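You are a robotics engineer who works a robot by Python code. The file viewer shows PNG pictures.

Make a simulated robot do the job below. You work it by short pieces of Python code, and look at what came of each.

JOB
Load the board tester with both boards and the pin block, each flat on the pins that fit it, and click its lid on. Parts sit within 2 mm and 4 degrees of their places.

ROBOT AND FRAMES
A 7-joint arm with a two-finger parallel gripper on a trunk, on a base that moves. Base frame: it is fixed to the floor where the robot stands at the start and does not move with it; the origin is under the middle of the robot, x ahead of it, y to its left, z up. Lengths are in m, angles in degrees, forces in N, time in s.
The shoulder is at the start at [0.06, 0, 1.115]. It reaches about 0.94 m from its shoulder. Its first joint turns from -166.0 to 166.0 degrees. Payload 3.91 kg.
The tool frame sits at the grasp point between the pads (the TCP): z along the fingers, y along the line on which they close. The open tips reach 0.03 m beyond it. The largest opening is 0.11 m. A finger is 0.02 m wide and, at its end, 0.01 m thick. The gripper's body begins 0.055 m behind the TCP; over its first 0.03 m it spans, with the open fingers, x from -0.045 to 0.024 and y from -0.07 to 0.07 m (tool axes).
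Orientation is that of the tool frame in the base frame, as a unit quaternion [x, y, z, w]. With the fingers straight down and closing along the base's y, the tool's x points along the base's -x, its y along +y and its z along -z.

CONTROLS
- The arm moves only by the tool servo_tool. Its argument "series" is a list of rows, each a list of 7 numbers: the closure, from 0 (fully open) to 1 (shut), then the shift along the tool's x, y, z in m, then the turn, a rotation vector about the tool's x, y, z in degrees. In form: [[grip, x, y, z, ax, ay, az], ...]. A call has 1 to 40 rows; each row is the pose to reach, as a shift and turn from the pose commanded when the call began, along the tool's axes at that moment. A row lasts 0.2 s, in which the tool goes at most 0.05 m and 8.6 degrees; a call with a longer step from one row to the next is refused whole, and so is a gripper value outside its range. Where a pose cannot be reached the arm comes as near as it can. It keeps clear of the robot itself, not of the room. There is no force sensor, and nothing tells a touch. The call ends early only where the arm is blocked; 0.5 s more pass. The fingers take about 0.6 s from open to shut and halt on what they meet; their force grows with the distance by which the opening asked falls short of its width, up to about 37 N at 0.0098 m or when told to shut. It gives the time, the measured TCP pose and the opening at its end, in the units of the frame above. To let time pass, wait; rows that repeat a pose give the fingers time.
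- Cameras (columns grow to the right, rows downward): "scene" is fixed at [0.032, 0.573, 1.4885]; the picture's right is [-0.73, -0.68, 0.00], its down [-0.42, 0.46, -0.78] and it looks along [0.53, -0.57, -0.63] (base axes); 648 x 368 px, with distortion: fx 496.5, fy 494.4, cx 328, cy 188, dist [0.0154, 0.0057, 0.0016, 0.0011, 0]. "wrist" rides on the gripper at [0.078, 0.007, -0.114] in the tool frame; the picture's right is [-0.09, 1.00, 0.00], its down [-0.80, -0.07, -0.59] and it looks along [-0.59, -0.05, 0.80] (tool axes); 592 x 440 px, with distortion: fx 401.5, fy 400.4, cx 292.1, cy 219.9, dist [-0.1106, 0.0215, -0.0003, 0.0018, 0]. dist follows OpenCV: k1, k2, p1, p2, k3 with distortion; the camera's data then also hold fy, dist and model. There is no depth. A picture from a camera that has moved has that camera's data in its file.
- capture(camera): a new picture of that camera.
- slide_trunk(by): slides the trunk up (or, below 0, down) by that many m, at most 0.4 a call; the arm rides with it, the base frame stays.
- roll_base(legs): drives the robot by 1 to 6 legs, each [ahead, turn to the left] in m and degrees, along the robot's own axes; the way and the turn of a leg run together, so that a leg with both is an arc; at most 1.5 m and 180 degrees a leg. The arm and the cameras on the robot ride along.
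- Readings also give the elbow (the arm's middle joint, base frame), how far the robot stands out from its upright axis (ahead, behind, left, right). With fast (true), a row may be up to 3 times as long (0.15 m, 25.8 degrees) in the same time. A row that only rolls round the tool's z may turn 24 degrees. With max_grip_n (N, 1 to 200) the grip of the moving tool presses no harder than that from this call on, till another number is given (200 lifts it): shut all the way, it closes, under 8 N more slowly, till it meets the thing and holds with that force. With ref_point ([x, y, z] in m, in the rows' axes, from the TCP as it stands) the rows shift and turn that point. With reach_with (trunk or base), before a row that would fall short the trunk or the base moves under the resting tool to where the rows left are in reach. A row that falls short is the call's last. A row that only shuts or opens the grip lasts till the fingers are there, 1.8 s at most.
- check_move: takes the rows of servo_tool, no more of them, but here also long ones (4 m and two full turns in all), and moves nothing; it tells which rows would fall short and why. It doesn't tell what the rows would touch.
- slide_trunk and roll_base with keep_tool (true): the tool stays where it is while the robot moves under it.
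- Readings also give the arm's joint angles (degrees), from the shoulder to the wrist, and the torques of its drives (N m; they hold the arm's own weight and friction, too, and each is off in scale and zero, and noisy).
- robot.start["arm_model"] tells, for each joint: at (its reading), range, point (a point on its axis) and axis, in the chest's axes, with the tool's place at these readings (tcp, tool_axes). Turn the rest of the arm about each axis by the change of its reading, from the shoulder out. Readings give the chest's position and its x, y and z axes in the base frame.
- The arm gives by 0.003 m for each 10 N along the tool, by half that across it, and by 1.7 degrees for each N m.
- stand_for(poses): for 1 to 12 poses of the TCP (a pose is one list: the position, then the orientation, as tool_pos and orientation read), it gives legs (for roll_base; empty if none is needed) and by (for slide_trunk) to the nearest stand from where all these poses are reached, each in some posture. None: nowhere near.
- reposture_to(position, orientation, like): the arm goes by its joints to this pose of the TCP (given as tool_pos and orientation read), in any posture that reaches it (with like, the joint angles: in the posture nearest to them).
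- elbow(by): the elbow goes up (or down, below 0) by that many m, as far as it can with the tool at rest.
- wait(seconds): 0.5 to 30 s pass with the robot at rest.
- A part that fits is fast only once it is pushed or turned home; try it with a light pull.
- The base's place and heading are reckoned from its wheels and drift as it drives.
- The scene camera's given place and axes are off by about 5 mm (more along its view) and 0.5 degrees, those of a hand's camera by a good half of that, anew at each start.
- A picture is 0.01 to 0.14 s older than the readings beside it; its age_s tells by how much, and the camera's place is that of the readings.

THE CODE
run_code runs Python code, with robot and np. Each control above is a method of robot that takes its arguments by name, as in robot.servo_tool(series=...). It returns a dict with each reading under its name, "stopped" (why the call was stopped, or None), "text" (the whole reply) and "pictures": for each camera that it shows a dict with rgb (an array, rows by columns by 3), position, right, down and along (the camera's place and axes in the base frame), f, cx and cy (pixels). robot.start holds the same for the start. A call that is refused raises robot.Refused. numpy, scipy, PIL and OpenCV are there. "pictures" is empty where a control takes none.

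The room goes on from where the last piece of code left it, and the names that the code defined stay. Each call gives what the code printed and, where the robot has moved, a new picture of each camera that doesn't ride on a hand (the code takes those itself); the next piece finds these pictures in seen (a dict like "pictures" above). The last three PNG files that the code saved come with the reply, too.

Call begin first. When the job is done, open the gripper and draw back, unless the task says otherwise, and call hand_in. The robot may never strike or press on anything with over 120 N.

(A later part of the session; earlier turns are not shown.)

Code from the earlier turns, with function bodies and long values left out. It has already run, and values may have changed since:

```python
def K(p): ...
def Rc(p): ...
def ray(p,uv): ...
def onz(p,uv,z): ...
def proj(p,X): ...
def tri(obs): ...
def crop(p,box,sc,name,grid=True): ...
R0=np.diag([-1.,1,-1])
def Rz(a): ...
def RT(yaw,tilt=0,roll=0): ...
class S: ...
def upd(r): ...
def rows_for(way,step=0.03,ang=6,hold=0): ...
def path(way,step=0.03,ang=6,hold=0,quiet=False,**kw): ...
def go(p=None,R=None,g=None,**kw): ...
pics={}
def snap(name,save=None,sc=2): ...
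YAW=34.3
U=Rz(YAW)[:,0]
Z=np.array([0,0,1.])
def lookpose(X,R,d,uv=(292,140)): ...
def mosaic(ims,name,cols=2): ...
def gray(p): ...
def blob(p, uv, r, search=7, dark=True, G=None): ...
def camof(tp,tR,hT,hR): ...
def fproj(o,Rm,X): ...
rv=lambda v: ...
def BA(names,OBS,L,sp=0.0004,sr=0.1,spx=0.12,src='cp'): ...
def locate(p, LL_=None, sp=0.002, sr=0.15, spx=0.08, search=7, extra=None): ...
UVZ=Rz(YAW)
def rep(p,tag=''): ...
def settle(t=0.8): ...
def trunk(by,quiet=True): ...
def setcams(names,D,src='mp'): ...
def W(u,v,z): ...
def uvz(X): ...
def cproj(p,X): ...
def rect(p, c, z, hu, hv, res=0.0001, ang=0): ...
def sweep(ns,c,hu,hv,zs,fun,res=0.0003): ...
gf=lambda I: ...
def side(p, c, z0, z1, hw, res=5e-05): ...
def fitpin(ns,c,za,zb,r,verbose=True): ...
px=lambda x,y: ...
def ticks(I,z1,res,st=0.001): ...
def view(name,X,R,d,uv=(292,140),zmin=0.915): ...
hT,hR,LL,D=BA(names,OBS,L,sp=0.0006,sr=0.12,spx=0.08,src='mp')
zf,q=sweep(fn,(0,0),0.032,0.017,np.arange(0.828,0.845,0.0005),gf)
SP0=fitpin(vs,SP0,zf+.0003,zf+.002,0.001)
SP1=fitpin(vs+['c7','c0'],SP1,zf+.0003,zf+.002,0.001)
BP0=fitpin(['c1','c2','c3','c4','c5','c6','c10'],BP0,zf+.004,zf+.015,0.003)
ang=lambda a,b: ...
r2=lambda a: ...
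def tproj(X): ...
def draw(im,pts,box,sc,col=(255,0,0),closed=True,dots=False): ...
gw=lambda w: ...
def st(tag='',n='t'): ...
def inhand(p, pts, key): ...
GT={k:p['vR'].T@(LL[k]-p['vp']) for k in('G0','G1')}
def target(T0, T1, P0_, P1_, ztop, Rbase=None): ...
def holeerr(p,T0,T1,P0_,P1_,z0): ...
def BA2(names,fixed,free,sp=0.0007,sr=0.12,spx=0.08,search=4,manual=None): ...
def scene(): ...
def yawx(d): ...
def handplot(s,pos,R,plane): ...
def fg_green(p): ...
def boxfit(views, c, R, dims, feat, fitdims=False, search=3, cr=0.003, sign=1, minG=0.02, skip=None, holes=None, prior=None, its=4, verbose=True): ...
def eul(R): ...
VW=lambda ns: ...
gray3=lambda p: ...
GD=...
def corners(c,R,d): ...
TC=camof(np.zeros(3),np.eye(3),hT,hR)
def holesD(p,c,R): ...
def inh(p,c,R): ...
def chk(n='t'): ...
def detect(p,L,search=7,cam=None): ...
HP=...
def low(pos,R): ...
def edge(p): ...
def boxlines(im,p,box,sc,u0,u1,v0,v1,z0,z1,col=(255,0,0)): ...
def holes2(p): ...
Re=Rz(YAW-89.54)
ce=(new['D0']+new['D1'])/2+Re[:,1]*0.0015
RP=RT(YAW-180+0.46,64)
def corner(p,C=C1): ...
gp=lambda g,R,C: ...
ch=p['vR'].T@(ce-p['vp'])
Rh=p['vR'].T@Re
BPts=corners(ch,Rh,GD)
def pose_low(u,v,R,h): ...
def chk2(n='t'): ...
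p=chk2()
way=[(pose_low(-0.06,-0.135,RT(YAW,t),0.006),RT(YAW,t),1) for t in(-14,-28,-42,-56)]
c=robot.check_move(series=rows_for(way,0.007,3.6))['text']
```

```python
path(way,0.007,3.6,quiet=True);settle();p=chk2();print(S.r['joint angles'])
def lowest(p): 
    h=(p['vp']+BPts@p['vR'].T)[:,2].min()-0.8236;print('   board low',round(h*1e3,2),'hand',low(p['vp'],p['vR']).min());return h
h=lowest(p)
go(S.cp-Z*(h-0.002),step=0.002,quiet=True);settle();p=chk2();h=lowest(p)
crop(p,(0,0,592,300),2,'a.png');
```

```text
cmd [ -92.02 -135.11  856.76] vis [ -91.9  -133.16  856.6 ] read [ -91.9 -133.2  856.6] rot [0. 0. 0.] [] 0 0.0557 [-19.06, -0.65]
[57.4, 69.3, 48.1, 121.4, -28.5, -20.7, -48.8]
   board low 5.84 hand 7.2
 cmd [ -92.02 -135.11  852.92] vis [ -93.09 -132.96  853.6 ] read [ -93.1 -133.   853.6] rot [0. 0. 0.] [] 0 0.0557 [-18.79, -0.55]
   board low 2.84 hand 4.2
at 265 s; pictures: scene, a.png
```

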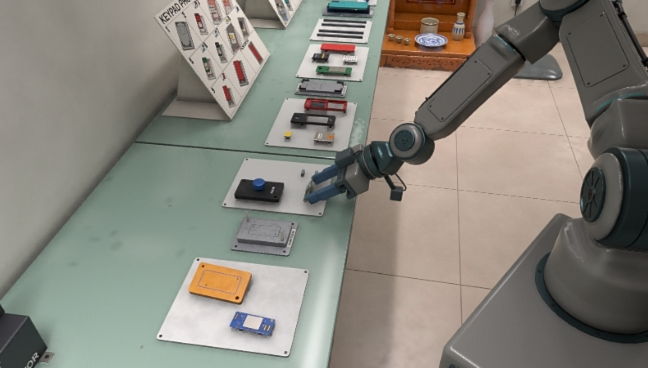

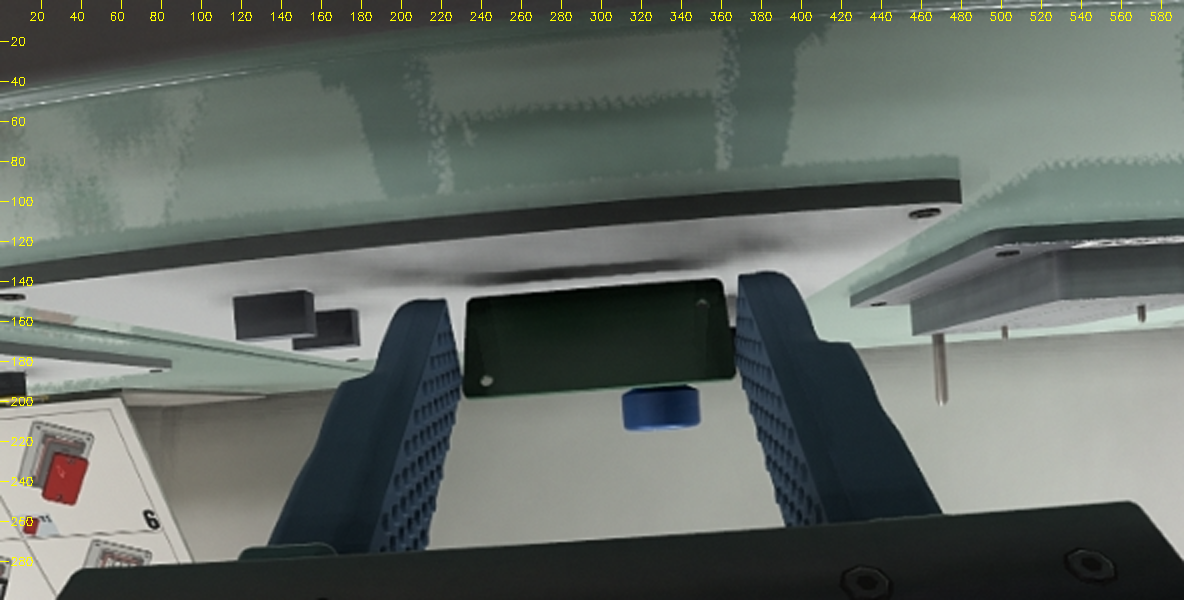

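```python
go(S.cp-Z*0.0023,step=0.0012,quiet=True);settle();p=chk2();h=lowest(p)
a=crop(p,(180,100,420,230),5,None)
rows=[[gw(w),0,0,0,0,0,0] for w in(0.054,0.056,0.058,0.060,0.062,0.064,0.066)]
r=robot.servo_tool(series=rows);upd(r);S.g=gw(0.066);settle(1.5)
p=st();b=crop(p,(180,100,420,230),5,None);mosaic([a,b],'a.png',1)
go(S.cp+Z*0.03,step=0.008,quiet=True)
go(lookpose(W(-0.06,-0.135,0.824),RT(YAW),0.24,(292,130)),RT(YAW),quiet=True);settle();p=st(n='j0');crop(p,(0,0,592,300),2,'b.png');
```

```text
cmd [ -92.02 -135.11  850.62] vis [ -91.14 -134.53  851.2 ] read [ -91.1 -134.5  851.2] rot [0. 0. 0.] [] 0 0.0557 [-18.63, -0.23]
   board low 0.44 hand 1.8
 cmd [ -92.02 -135.11  850.62] vis [ -91.11 -134.67  851.6 ] read [ -91.1 -134.7  851.6] rot [0. 0. 0.] [] 0 0.0657 [-18.82, -0.42]
 cmd [ -78.76 -133.23  929.46] vis [ -78.64 -132.35  930.85] read [ -78.9 -132.   931.5] rot [-0.13 -0.01  0.12] ['F0', 'F1', 'A2'] 0.02 0.0657 [-21.29, -5.55]
at 275 s; pictures: scene, a.png, b.png
```

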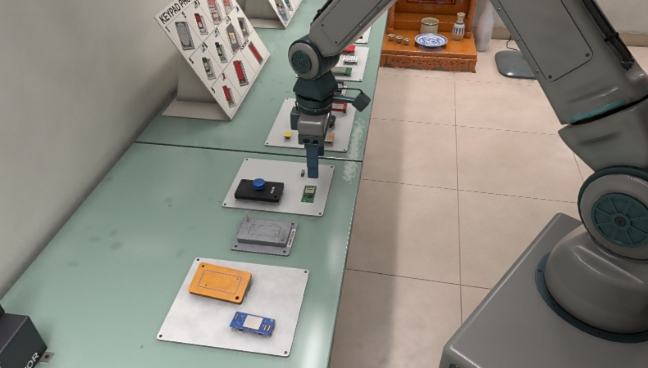

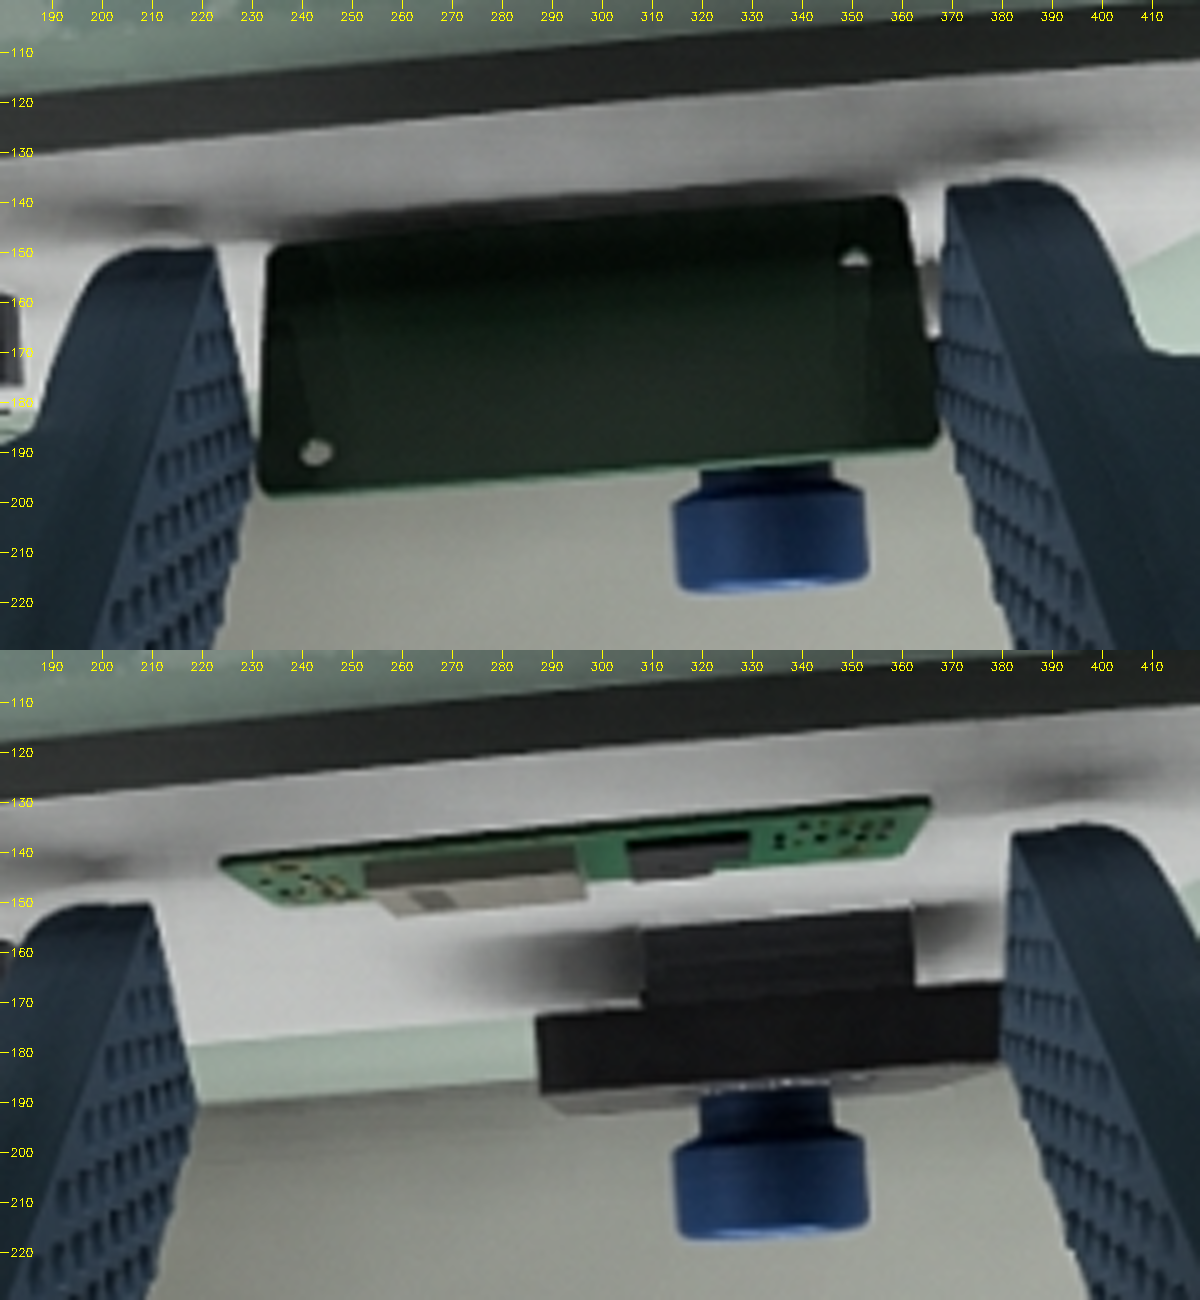

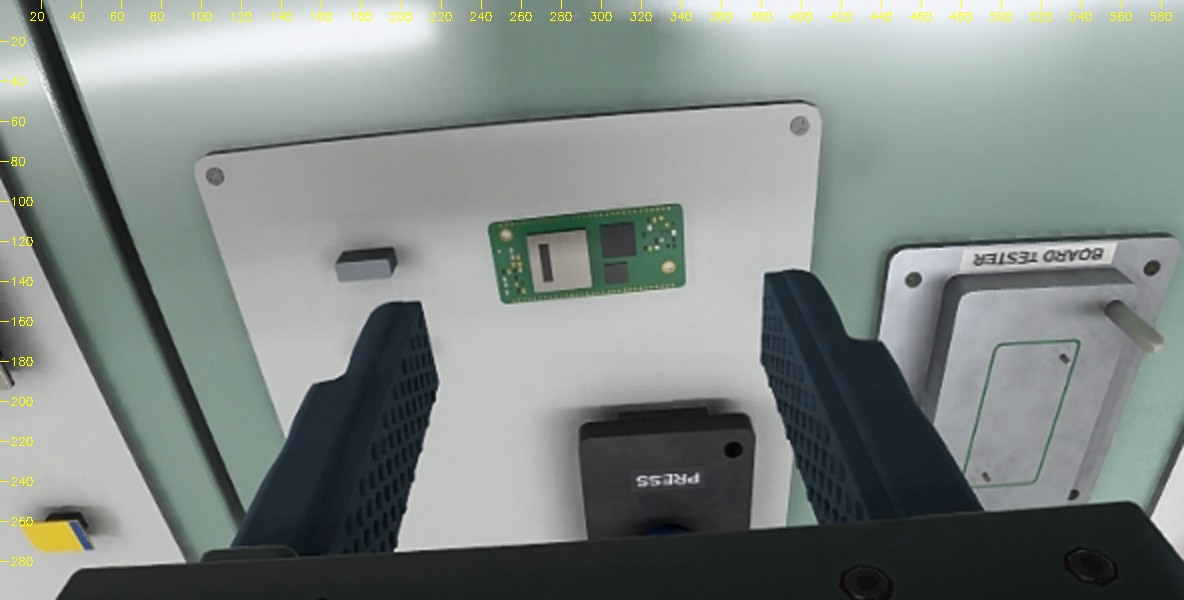

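```python
GH={'G0':np.array([-0.02303,0.009,0]),'G1':np.array([0.02303,-0.006,0])}
def findG(p,guess,z):
    o=detect(p,guess,4,p['cam']);assert len(o)==2,o
    X={k:onz(p['cam'],o[k],z)[0] for k in o}
    y=ang(uvz(X['G0']),uvz(X['G1']))-ang(GH['G0'],GH['G1']);R=Rz(YAW+y);c=(X['G0']+X['G1'])/2-R@(GH['G0']+GH['G1'])/2
    print('board',np.round(uvz(c)*1e3,2),'yaw',round(y,2),'pitch',round(np.linalg.norm(X['G0']-X['G1'])*1e3,2));return X,c,y
p=pics['j0']
X,cg,yg=findG(p,{'G0':onz(p['cam'],(252.3,116.7),0.8246)[0],'G1':onz(p['cam'],(334,133),0.8246)[0]},0.8246)
LL.update(X)
PG=cg.copy();PG[2]=0.8542;RG=RT(YAW+yg)
go(PG+Z*0.04,RG,g=gw(0.036),ang=8,quiet=True);settle();p=st()
go(PG+Z*0.004-(p['vp']-p['cp'])*[1,1,0],step=0.01,quiet=True);settle();p=st()
go(PG-Z*0.0007-(p['vp']-p['cp']),step=0.002,quiet=True);settle();p=st();print(uvz(PG)*1e3)
crop(p,(200,90,400,280),5,'a.png');
```

```text
board [ -61.8  -134.94  824.6 ] yaw 91.24 pitch 48.41
 cmd [ -61.8  -134.94  894.2 ] vis [ -61.71 -133.73  894.82] read [ -61.8 -133.   895.4] rot [ 0.02 -0.02  0.17] ['F3', 'G0'] 0.006 0.037 [-21.79, -5.08]
 cmd [ -61.89 -136.14  858.2 ] vis [ -61.96 -134.77  860.53] read [ -61.2 -134.3  859.6] rot [ 0.03 -0.01  0.26] ['G0', 'G1'] 0.02 0.0359 [-22.64, -4.8]
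 cmd [ -61.74 -136.3   851.17] vis [ -61.61 -135.11  854.63] read [ -62.  -133.6  854.3] rot [ 0.03 -0.01  0.24] ['G0', 'G1'] 0.019 0.0358 [-20.35, -3.81]
[ -61.8022 -134.9358  854.2   ]
at 282 s; pictures: scene, a.png
```

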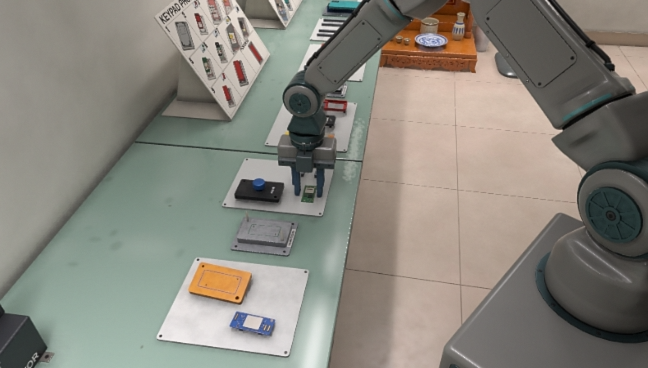

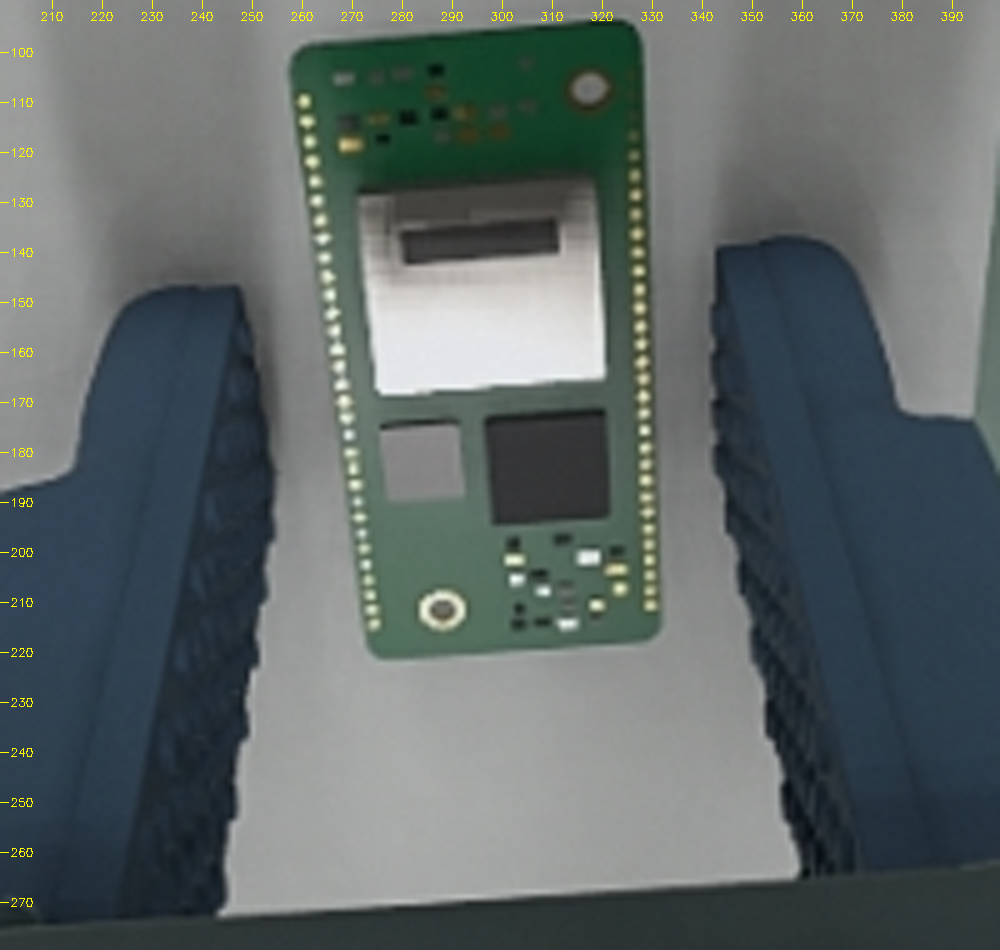

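```python
for k in('G0','G1'): LL.pop(k)
go(np.r_[S.cp[:2],0.8532],quiet=True);settle();p=st()
go(g=gw(0.030),hold=2,quiet=True,max_grip_n=4);settle(0.5)
go(g=1,hold=3,quiet=True,max_grip_n=4);settle(1.0);p=st();print(inhand(p,GT,'G'))
Rf=RT(YAW-0.45)
path([(W(-0.075,-0.136,0.8532),Rf,1),(W(-0.094,-0.136,0.8532),Rf,1)],step=0.004,ang=4,quiet=True);settle();p=st();print(inhand(p,GT,'G'))
crop(p,(0,0,592,300),2,'a.png');
```

```text
cmd [ -61.74 -136.3   853.2 ] vis [ -61.81 -133.6   854.3 ] read [ -61.8 -133.6  854.3] rot [0. 0. 0.] [] 0 0.0358 [-22.87, -4.74]
 cmd [ -61.74 -136.3   853.2 ] vis [ -61.51 -133.68  854.3 ] read [ -61.5 -133.7  854.3] rot [0. 0. 0.] [] 0 0.0254 [-22.78, -4.59]
{'G0': array([316.2455, 108.069 ]), 'G1': array([287.2963, 211.8231])}
 cmd [ -94.  -136.   853.2] vis [ -93.34 -134.73  853.78] read [ -92.4 -134.8  853.7] rot [ 0.01 -0.01 -0.13] ['F0', 'A2'] 0.01 0.0254 [-22.23, -4.85]
{'G0': array([316.1767, 107.7673]), 'G1': array([287.2544, 211.8415])}
at 294 s; pictures: scene, a.png
```

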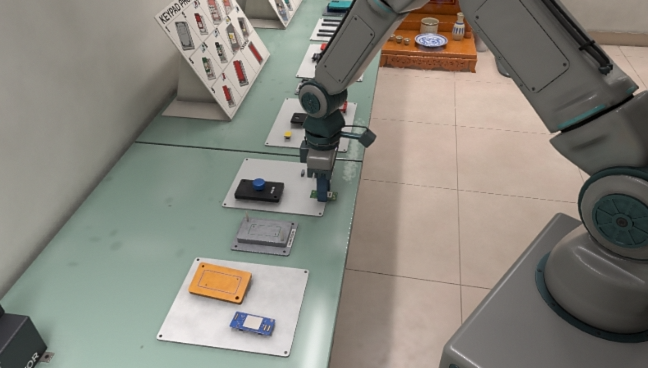

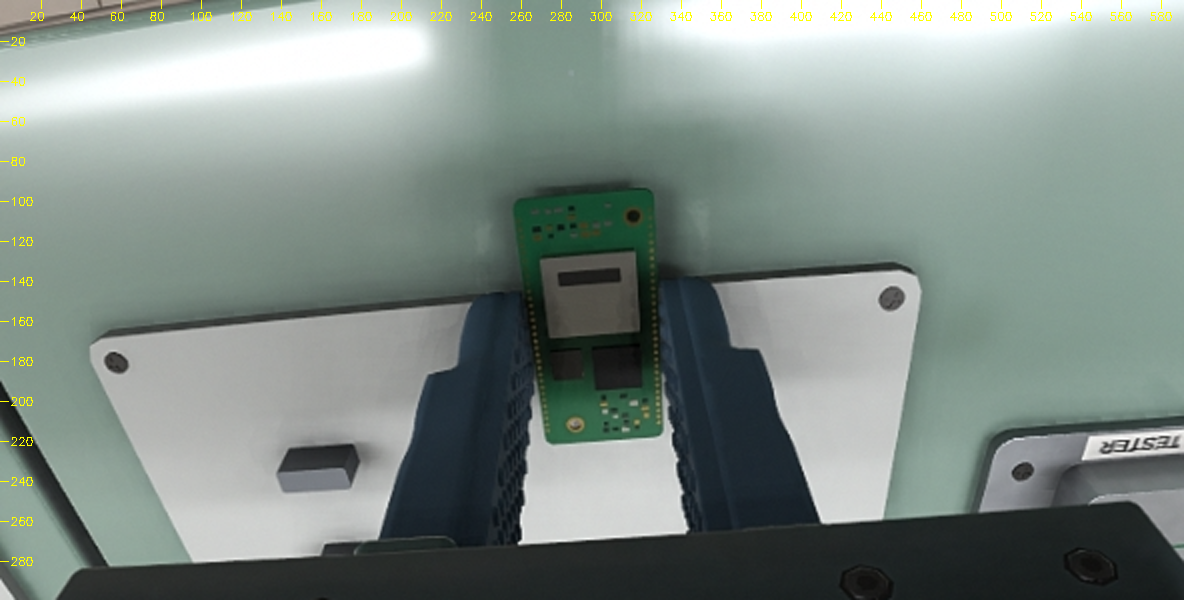

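```python
def opento(w0_,w1,dw=0.002):
    ws=list(np.arange(w0_,w1,dw))+[w1]
    r=robot.servo_tool(series=[[gw(w),0,0,0,0,0,0] for w in ws]);upd(r);S.g=gw(w1);settle(0.6)
opento(0.024,0.036)
p=st();X,cg,yg=findG(p,{k:p['vp']+p['vR']@GT[k] for k in GT},0.8246);LL.update(X)
go(S.cp+Z*0.004,step=0.003,quiet=True)
RG=RT(YAW+yg);PG=W(-0.1137,uvz(cg)[1]+np.tan(np.radians(yg))*(-0.1137-uvz(cg)[0]),0.8206+0.0306)
off=p['vp']-p['cp'];off[2]=0
go(PG+Z*0.006-off,RG,step=0.008,quiet=True);settle();p=st()
go(PG-(p['vp']-p['cp']),step=0.002,quiet=True);settle();p=st(n='m0');print(uvz(PG)*1e3)
crop(p,(180,110,420,280),5,'a.png');
```

```text
cmd [ -94.  -136.   853.2] vis [ -92.78 -134.75  853.67] read [ -92.6 -135.   853.5] rot [ 0.  -0.  -0.1] ['F0', 'A2'] 0.008 0.036 [-22.2, -4.74]
board [ -93.66 -134.92  824.6 ] yaw -0.57 pitch 48.29
 cmd [-114.92 -135.97  857.2 ] vis [-113.96 -133.39  857.46] read [-115.1 -132.9  856.4] rot [-0.09  0.08 -0.  ] ['A2', 'A3', 'G1'] 0.021 0.036 [-21.32, -4.67]
 cmd [-114.65 -137.3   850.94] vis [-114.74 -134.93  851.96] read [-112.7 -134.7  851.3] rot [-0.11  0.01 -0.04] ['A2', 'A3', 'G1'] 0.016 0.036 [-21.65, -4.36]
[-113.7    -134.7179  851.2   ]
at 302 s; pictures: scene, a.png
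```

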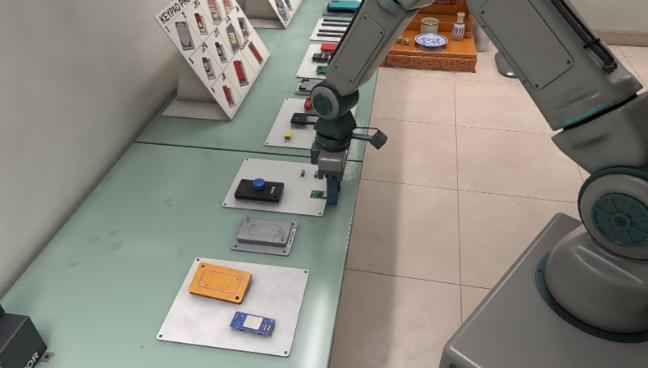

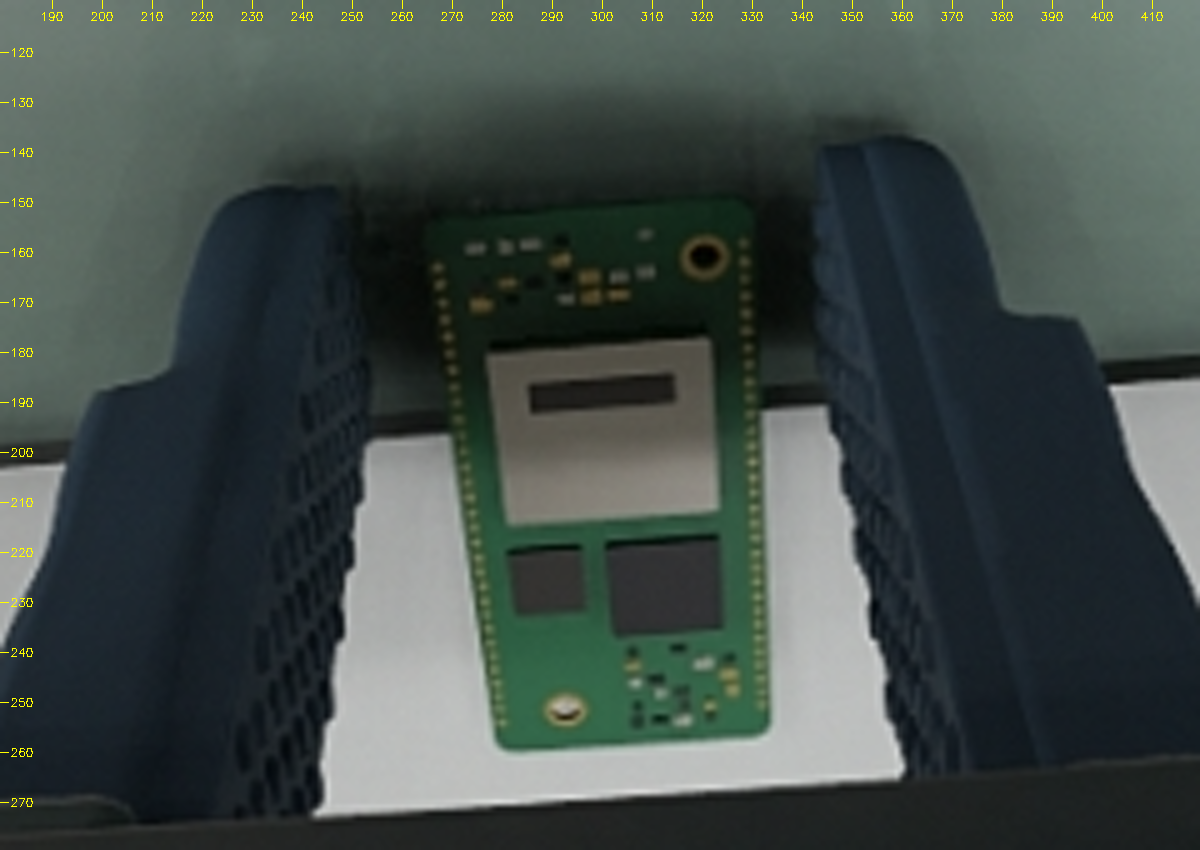

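```python
p=pics['m0'];cT=p['vR'].T@(cg-p['vp']);cT[1]=0;print(cT)
for k in('G0','G1'): LL.pop(k)
go(g=gw(0.030),hold=2,quiet=True,max_grip_n=6);settle(0.5)
go(g=1,hold=3,quiet=True,max_grip_n=6);settle(1.0)
GT2={k:cT+R0@GH[k] for k in GH}
p=st();print(inhand(p,GT2,'G'))
go(S.cp+Z*0.004,step=0.002,quiet=True);settle(1.5);p=st();print(inhand(p,GT2,'G'));assert p['w']>0.024
Rf=RT(YAW-0.45);PR=W(-0.0523,-0.1992,0.8336)-Rf@cT
path([(np.r_[S.cp[:2],PR[2]+0.006],Rf,1),(PR+Z*0.006,Rf,1)],step=0.006,quiet=True);settle();p=st();print(inhand(p,GT2,'G'),uvz(PR)*1e3);assert p['w']>0.024
go(PR+Z*0.0003-(p['vp']-p['cp']),step=0.002,quiet=True);settle();p=st();print(inhand(p,GT2,'G'))
crop(p,(0,0,592,300),2,'a.png');
```

```text
[-0.0211  0.      0.0274]
 cmd [-114.65 -137.3   850.94] vis [-114.65 -135.03  851.83] read [-112.5 -134.7  851.1] rot [-0.03  0.    0.02] ['A2', 'A3'] 0.001 0.0261 [-21.6, -4.64]
{'G1': array([292.4969, 252.1895])}
 cmd [-114.65 -137.3   854.94] vis [-114.44 -135.08  855.17] read [-113.8 -134.6  855.1] rot [-0.03  0.    0.03] ['A2', 'A3'] 0.001 0.0261 [-21.56, -4.41]
{'G0': array([319.1864, 161.1678]), 'G1': array([292.4974, 252.1443])}
 cmd [ -73.38 -199.03  866.96] vis [ -72.49 -197.76  866.28] read [ -72.9 -198.3  866.3] rot [ 0. -0.  0.] ['A3'] 0.0 0.0261 [-24.04, -5.61]
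{'G0': array([319.1889, 161.2028]), 'G1': array([292.5127, 252.217 ])} [ -73.3816 -199.0344  860.9567]
 cmd [ -74.27 -200.31  861.93] vis [ -74.51 -199.64  862.97] read [ -74.4 -200.3  863.2] rot [ 0. -0. -0.] ['A3'] 0.0 0.0261 [-24.31, -5.56]
{'G0': array([319.1453, 161.2369]), 'G1': array([292.5191, 252.2178])}
at 314 s; pictures: scene, a.png
```

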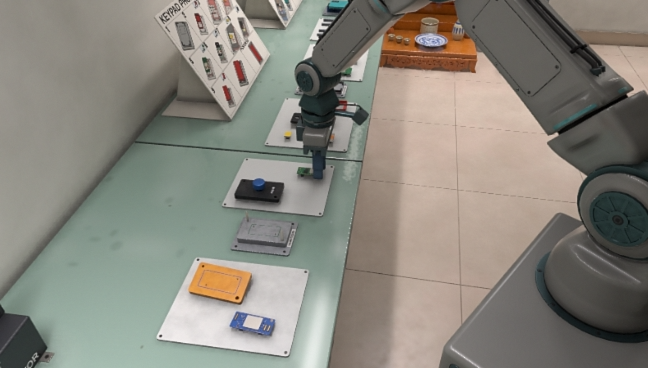

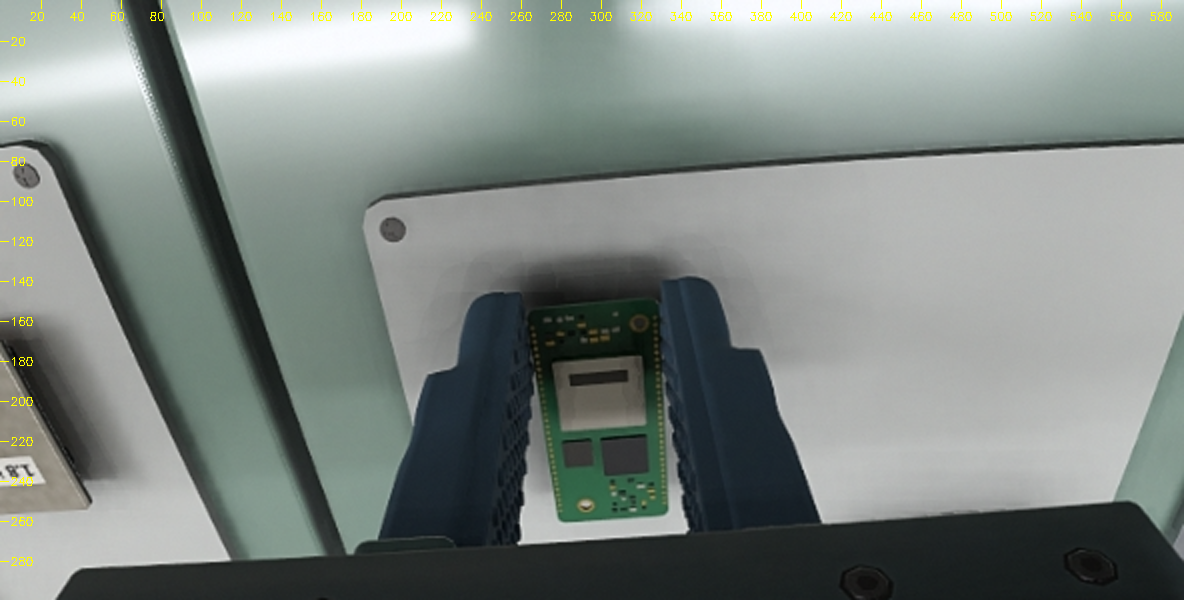

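```python
go(W(-0.0735,-0.200,0.8605),step=0.001,quiet=True);settle();p=st();print(inhand(p,GT2,'G'))
opento(0.024,0.036)
go(S.cp+Z*0.03,step=0.008,quiet=True)
RGc=W(-0.0523,-0.1992,0.8336);mn=[]
for i,(dy,t,d,uv) in enumerate([(0,0,0.25,(230,100)),(0,-22,0.24,(230,110)),(35,0,0.25,(260,90))]):
    p=view('m%d'%(i+1),RGc,RT(YAW+dy,t),d,uv);locate(p);mn.append('m%d'%(i+1))
new=BA2(mn,LL,{k:RGc+Rz(YAW-0.45)@GH[k] for k in GH})
mosaic([pics[n]['rgb'][:290] for n in mn],'a.png',3)
```

```text
cmd [ -73.5 -200.   860.5] vis [ -73.95 -199.96  860.3 ] read [ -73.5 -200.1  860.5] rot [ 0.  0. -0.] ['A3'] 0.0 0.0261 [-22.94, -5.01]
{'G0': array([319.1669, 161.1961]), 'G1': array([292.3014, 252.7155])}
m1 ['F0', 'F3', 'G0', 'G1'] 0.02
m2 ['F0', 'F3', 'G0', 'G1'] 0.046
m3 ['F0', 'F1', 'A0', 'A2', 'G0', 'G1'] 0.04
G0 [ -75.84 -191.17  833.58]
G1 [ -29.79 -206.23  833.6 ]
at 324 s; pictures: scene, a.png
```

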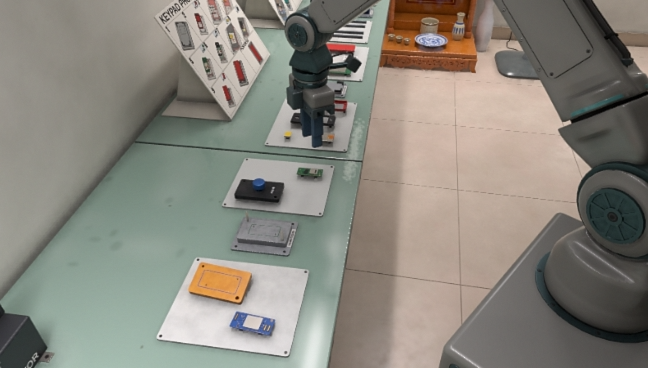

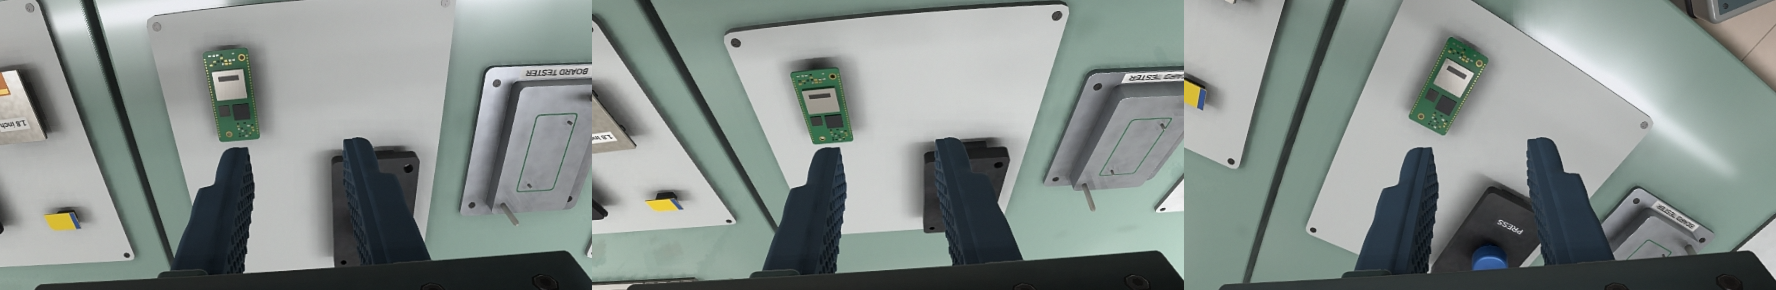

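```python
LL.update(new)
yg=ang(uvz(new['G0']),uvz(new['G1']))-ang(GH['G0'],GH['G1']);cg=(new['G0']+new['G1'])/2-Rz(YAW+yg)@(GH['G0']+GH['G1'])/2;print(yg,uvz(cg))
RG=RT(YAW+yg);PG=cg+Z*(0.0306-0.0028)
def servo(goal,tol=(0.0005,0.0004,0.0004),n=6,name='t'):
    for i in range(n):
        p=st(n=name);e=(goal-p['vp'])@UVZ
        if np.all(np.abs(e)<tol): break
        go(S.cp+UVZ@e*0.9,step=0.003,quiet=True);settle()
    else: p=st(n=name)
    return p
go(PG+Z*0.03,RG,g=gw(0.036),quiet=True);settle();p=st()
go(PG+Z*0.005-(p['vp']-p['cp'])*[1,1,0],step=0.008,quiet=True);settle()
p=servo(PG,(0.001,0.0005,0.0004),name='n0');print(uvz(PG)*1e3)
```

```text
-0.07971738717015242 [-0.0528 -0.2002  0.8336]
 cmd [ -52.82 -200.2   891.39] vis [ -51.6  -200.58  890.4 ] read [ -51.8 -199.6  891.2] rot [ 0.13 -0.13  0.08] ['A3', 'G0', 'G1'] 0.059 0.0357 [-24.4, -5.91]
 cmd [ -54.04 -199.82  866.39] vis [ -53.93 -200.21  867.19] read [ -53.8 -199.8  867.8] rot [ 0.17 -0.29  0.1 ] ['A3', 'G0', 'G1'] 0.05 0.0357 [-24.57, -5.67]
 cmd [ -53.03 -199.81  861.17] vis [ -52.74 -199.23  860.72] read [ -52.  -198.6  861.2] rot [ 0.16 -0.21  0.07] ['A3', 'G0', 'G1'] 0.044 0.0357 [-24.81, -5.65]
 cmd [ -53.1  -200.68  861.77] vis [ -53.57 -200.33  861.69] read [ -53.3 -199.7  862.6] rot [ 0.09 -0.21  0.08] ['A3', 'G0', 'G1'] 0.034 0.0357 [-24.77, -5.76]
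[ -52.8163 -200.199   861.3884]
at 332 s; pictures: scene
```

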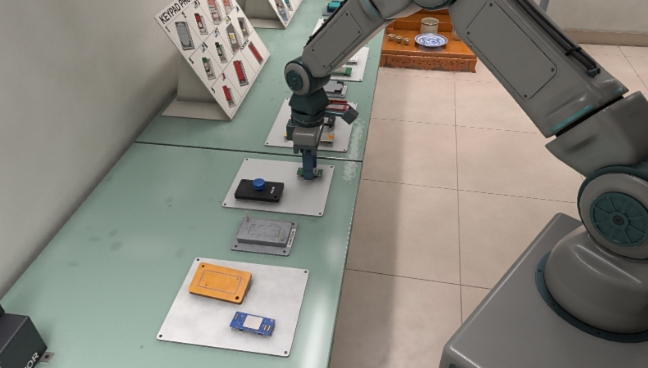

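```python
p=pics['n0'];zT={k:(p['vR'].T@(LL[k]-p['vp'])) for k in GH};print(zT)
for k in GH: LL.pop(k)
go(g=gw(0.030),hold=2,quiet=True,max_grip_n=6);settle(0.5)
go(g=1,hold=3,quiet=True,max_grip_n=6);settle(1.0)
p=st();print(inhand(p,zT,'G'))
go(S.cp+Z*0.005,step=0.002,quiet=True);settle(2);p=st(n='n1');o=inhand(p,zT,'G');print(o)
def toolpts(o,zT): return {k:onz(TC,o[k],zT[k][2])[0] for k in o}
GT=toolpts(o,zT);print(GT,np.linalg.norm(GT['G0']-GT['G1']))
crop(p,(200,90,400,280),5,'a.png');
```

```text
{'G0': array([0.0224, 0.0091, 0.028 ]), 'G1': array([-0.0237, -0.0059,  0.0282])}
 cmd [ -53.1  -200.68  861.77] vis [ -53.26 -200.04  862.98] read [ -52.8 -199.8  863. ] rot [-0.  0. -0.] ['A3'] 0.0 0.0255 [-24.49, -5.77]
{'G0': array([316.3746, 110.2456]), 'G1': array([287.2484, 214.1359])}
 cmd [ -53.1  -200.68  866.77] vis [ -52.81 -200.3   866.85] read [ -53.6 -200.   866.6] rot [-0. -0.  0.] ['A3'] 0.0 0.0255 [-24.93, -5.98]
{'G0': array([316.3211, 110.2187]), 'G1': array([287.2263, 214.1538])}
{'G0': array([0.0228, 0.0088, 0.028 ]), 'G1': array([-0.0232, -0.0063,  0.0282])} 0.04836889713348812
at 338 s; pictures: scene, a.png
```

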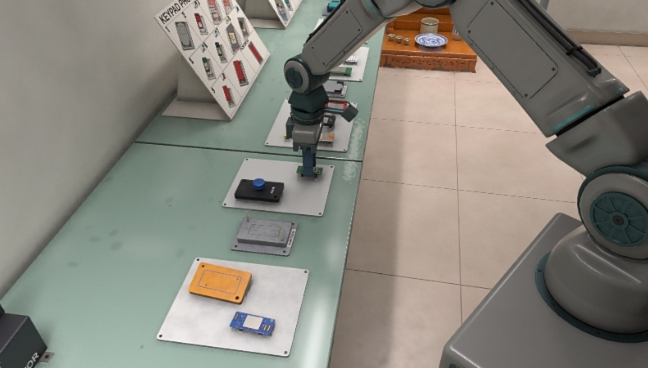

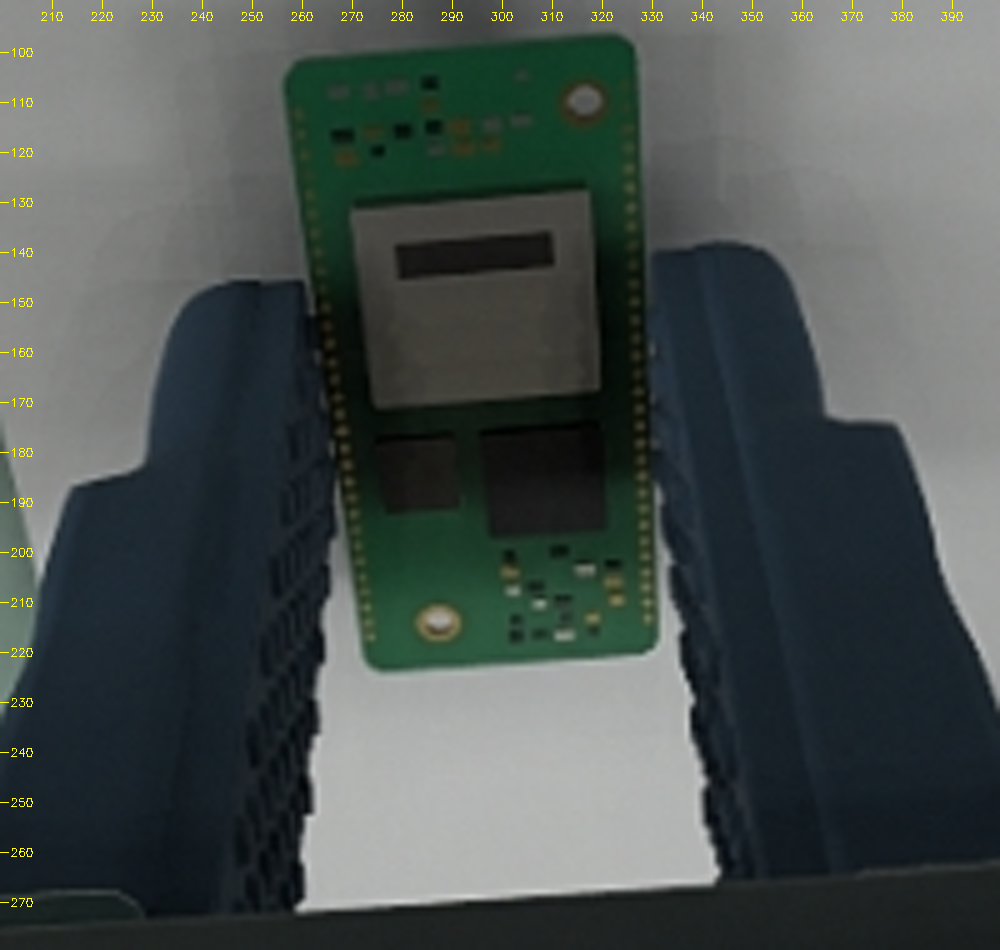

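```python
pt,Rt,a=target(GT['G0'],GT['G1'],SP0,SP1,zf+0.001);print(uvz(pt),a)
zc=0.877
path([(np.r_[S.cp[:2],zc],Rt,1),(W(-0.05,-0.10,zc),Rt,1)],step=0.006,quiet=True);settle(0.5);p=st();print(inhand(p,GT,'G'));assert p['w']>0.024
path([(W(-0.005,-0.035,zc),Rt,1),(np.r_[pt[:2],zc],Rt,1)],step=0.006,quiet=True);settle();p=st(n='n2');o=inhand(p,GT,'G');print(o);assert p['w']>0.024
print(holeerr(p,GT['G0'],GT['G1'],SP0,SP1,zf+.001)*1e3)
crop(p,(100,0,500,280),3,'a.png');
```

```text
[-0.0002  0.0002  0.8647] -0.37422129282800043
 cmd [ -50. -100.  877.] vis [-49.68 -98.93 876.82] read [-49.4 -99.4 877.9] rot [-0.    0.   -0.15] ['F0', 'A2'] 0.01 0.0255 [-22.14, -5.31]
{'G0': array([316.3474, 110.5562]), 'G1': array([287.2612, 214.1265])}
 cmd [ -0.22   0.25 877.  ] vis [ -0.15   2.06 877.9 ] read [  1.    1.6 878.2] rot [ 0.02  0.   -0.11] ['F0', 'F1'] 0.006 0.0255 [-22.58, -5.34]
{'G0': array([316.3078, 110.232 ]), 'G1': array([287.2308, 214.1071])}
[[ 0.1194  1.8535 13.239 ]
 [ 0.0197  1.7913 13.0976]]
at 348 s; pictures: scene, a.png
```

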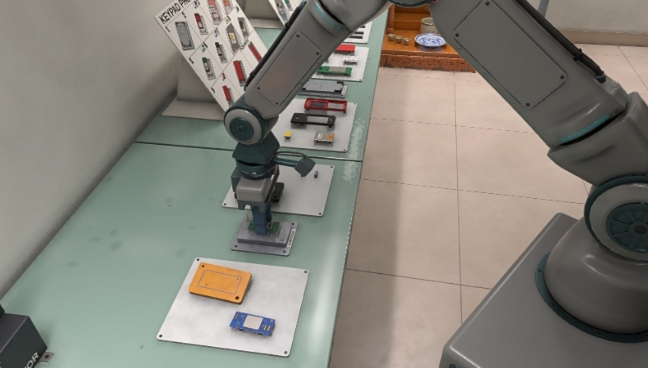

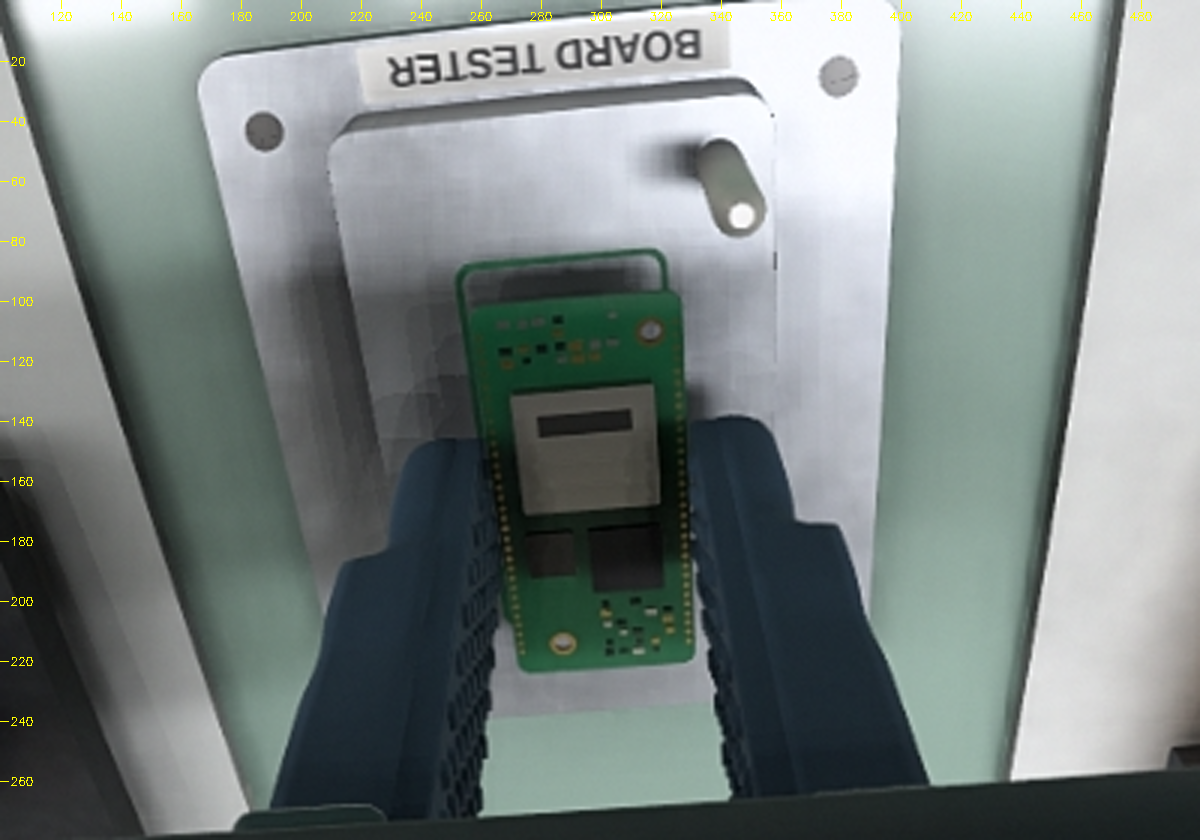

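```python
def tipblob(p,cam,X,r):
    uv=proj(cam,X)[0];return blob(p,uv,401*r/np.linalg.norm(X-cam['position']),4,dark=False)
ob=[]
for n in ['f1','c1','c2','c6','c8','c10','n2']:
    b=tipblob(pics[n],pics[n]['cam'],W(*BP0,0.8596),0.0015);ob.append((pics[n]['cam'],b['c']))
T0,res=tri(ob);print(uvz(T0)*1e3,BP0,res)
def herr(TT,PP,z0,n='t',key='G'):
    p=locate(snap(n));e=holeerr(p,*TT.values(),*PP,z0)
    o=inhand(p,TT,key);d={k:np.round(o[k]-tproj(TT[k])[0],2) for k in o}
    print('err',np.round(e[0]*1e3,2),np.round(e[1]*1e3,2),p['ks'],'slip',d,'tq',S.r['joint torques'][1:4:2],p['w']);return p,e
def align(TT,PP,z0,h,tol=0.00022,n=10,key='G',ztol=0.0008):
    for i in range(n):
        p,e=herr(TT,PP,z0,key=key);m=e.mean(0)-[0,0,h]
        if np.hypot(e[:,0],e[:,1]).max()<tol and abs(m[2])<ztol: return p,e
        d=np.array(PP[1])-PP[0];de=e[1,:2]-e[0,:2];dy=np.degrees((d[0]*de[1]-d[1]*de[0])/(d@d))
        g=0.9 if i<2 else 0.6
        go(S.cp-UVZ@m*g,Rz(-dy*(0.8 if abs(dy)>0.06 else 0))@S.cR,step=0.003,quiet=True);settle()
    return herr(TT,PP,z0,key=key)
p,e=align(GT,(SP0,SP1),zf+0.001,0.0064)
crop(p,(220,70,380,240),6,'a.png');
```

```text
[-38.9023  21.4057 859.4768] [-0.039   0.0213] [array([-0.12, -0.13]), array([ 0.02, -0.1 ]), array([-0.  ,  0.14]), array([-0.06, -0.12]), array([-0.04,  0.18]), array([ 0.13, -0.  ]), array([-0.25,  0.06])]
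err [ 0.12  1.85 13.24] [ 0.02  1.79 13.09] ['F0', 'F1'] slip {'G0': array([-0.05,  0.04]), 'G1': array([ 0.01, -0.03])} tq [-22.58, -5.34] 0.0255
err [-0.34 -0.21  6.49] [-0.44 -0.26  6.36] ['F0', 'F1'] slip {'G0': array([-0.08, -0.04]), 'G1': array([ 0.02, -0.05])} tq [-22.84, -5.26] 0.0255
err [ 0.93 -1.04  6.29] [ 0.83 -1.1   6.15] ['F0', 'F1'] slip {'G0': array([-0.02,  0.04]), 'G1': array([ 0.03, -0.04])} tq [-22.69, -5.18] 0.0255
err [0.87 0.26 7.04] [0.9  0.59 6.91] ['F0', 'F1'] slip {'G0': array([-0.06,  0.02]), 'G1': array([ 0.02, -0.04])} tq [-22.85, -5.01] 0.0255
err [0.11 0.35 6.92] [0.01 0.28 6.79] ['F0', 'F1'] slip {'G0': array([-0.03,  0.01]), 'G1': array([ 0.04, -0.05])} tq [-22.64, -5.3] 0.0255
err [0.22 0.42 5.82] [0.13 0.37 5.68] ['F0', 'F1'] slip {'G0': array([-0.01,  0.02]), 'G1': array([ 0.01, -0.06])} tq [-22.81, -5.21] 0.0255
err [ 0.52 -0.5   6.53] [ 0.42 -0.54  6.39] ['F0', 'F1'] slip {'G0': array([-0.02,  0.05])} tq [-22.73, -5.14] 0.0255
err [-0.5   0.36  6.52] [-0.6   0.29  6.38] ['F0', 'F1'] slip {'G0': array([-0.03, -0.02]), 'G1': array([ 0.02, -0.04])} tq [-22.71, -5.08] 0.0255
err [-0.24 -0.53  7.35] [-0.33 -0.56  7.2 ] ['F0', 'F1'] slip {'G0': array([-0.03,  0.04]), 'G1': array([ 0.02, -0.05])} tq [-22.52, -5.1] 0.0255
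err [-0.21  0.4   7.  ] [-0.17  0.75  6.87] ['F0', 'F1'] slip {'G0': array([-0.01,  0.01]), 'G1': array([ 0.05, -0.03])} tq [-22.97, -4.99] 0.0255
err [0.09 0.11 5.86] [0.   0.07 5.73] ['F0', 'F1'] slip {'G0': array([0.03, 0.05]), 'G1': array([ 0.03, -0.05])} tq [-22.79, -5.16] 0.0255
at 362 s; pictures: scene, a.png
```

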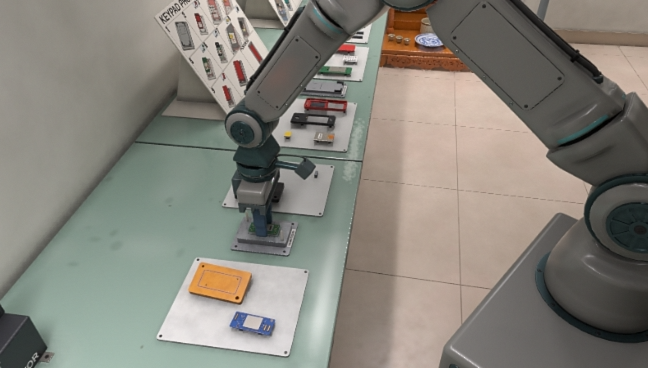

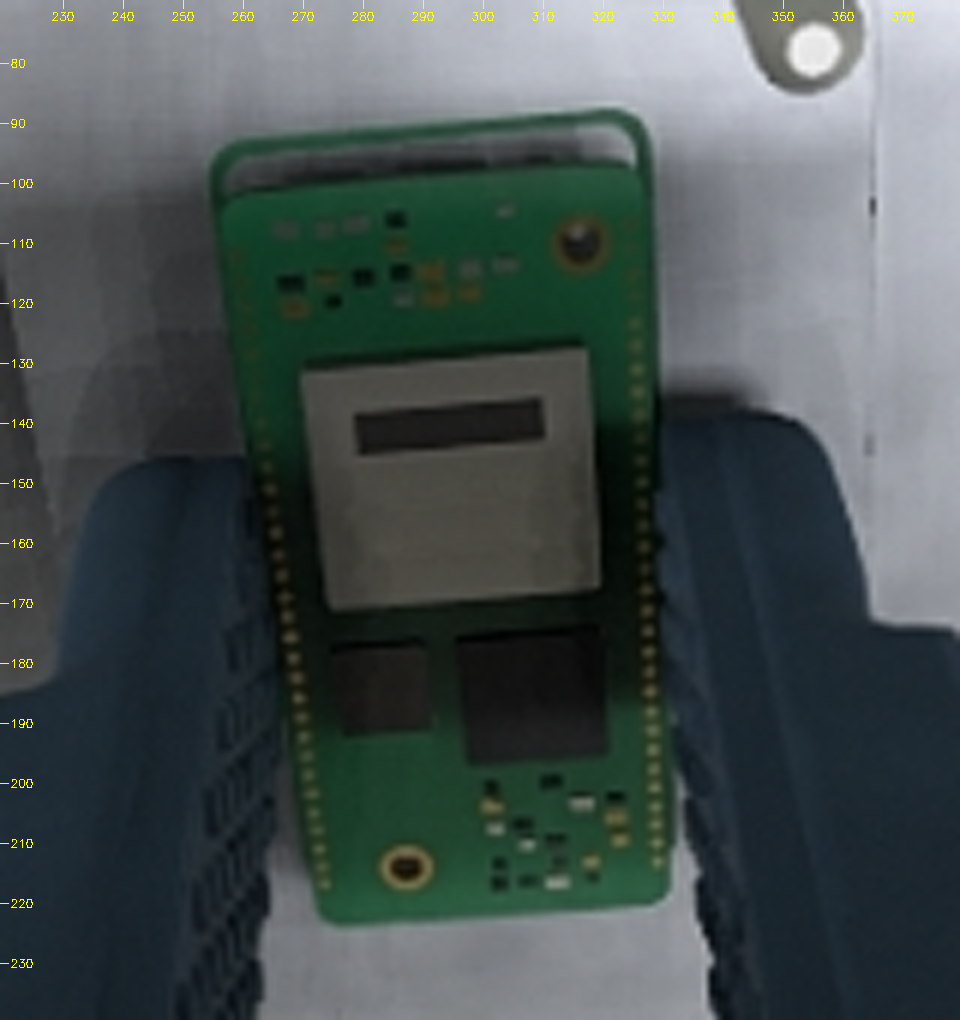

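```python
trunk(-0.002);settle();p,e=herr(GT,(SP0,SP1),zf+0.001)
crop(p,(220,70,380,240),6,'a.png');
```

```text
err [0.09 0.1  3.8 ] [-0.    0.05  3.67] ['F0', 'F1'] slip {'G0': array([ 0.01, -0.02]), 'G1': array([ 0.03, -0.04])} tq [-23.13, -5.23] 0.0255
at 363 s; pictures: scene, a.png
```

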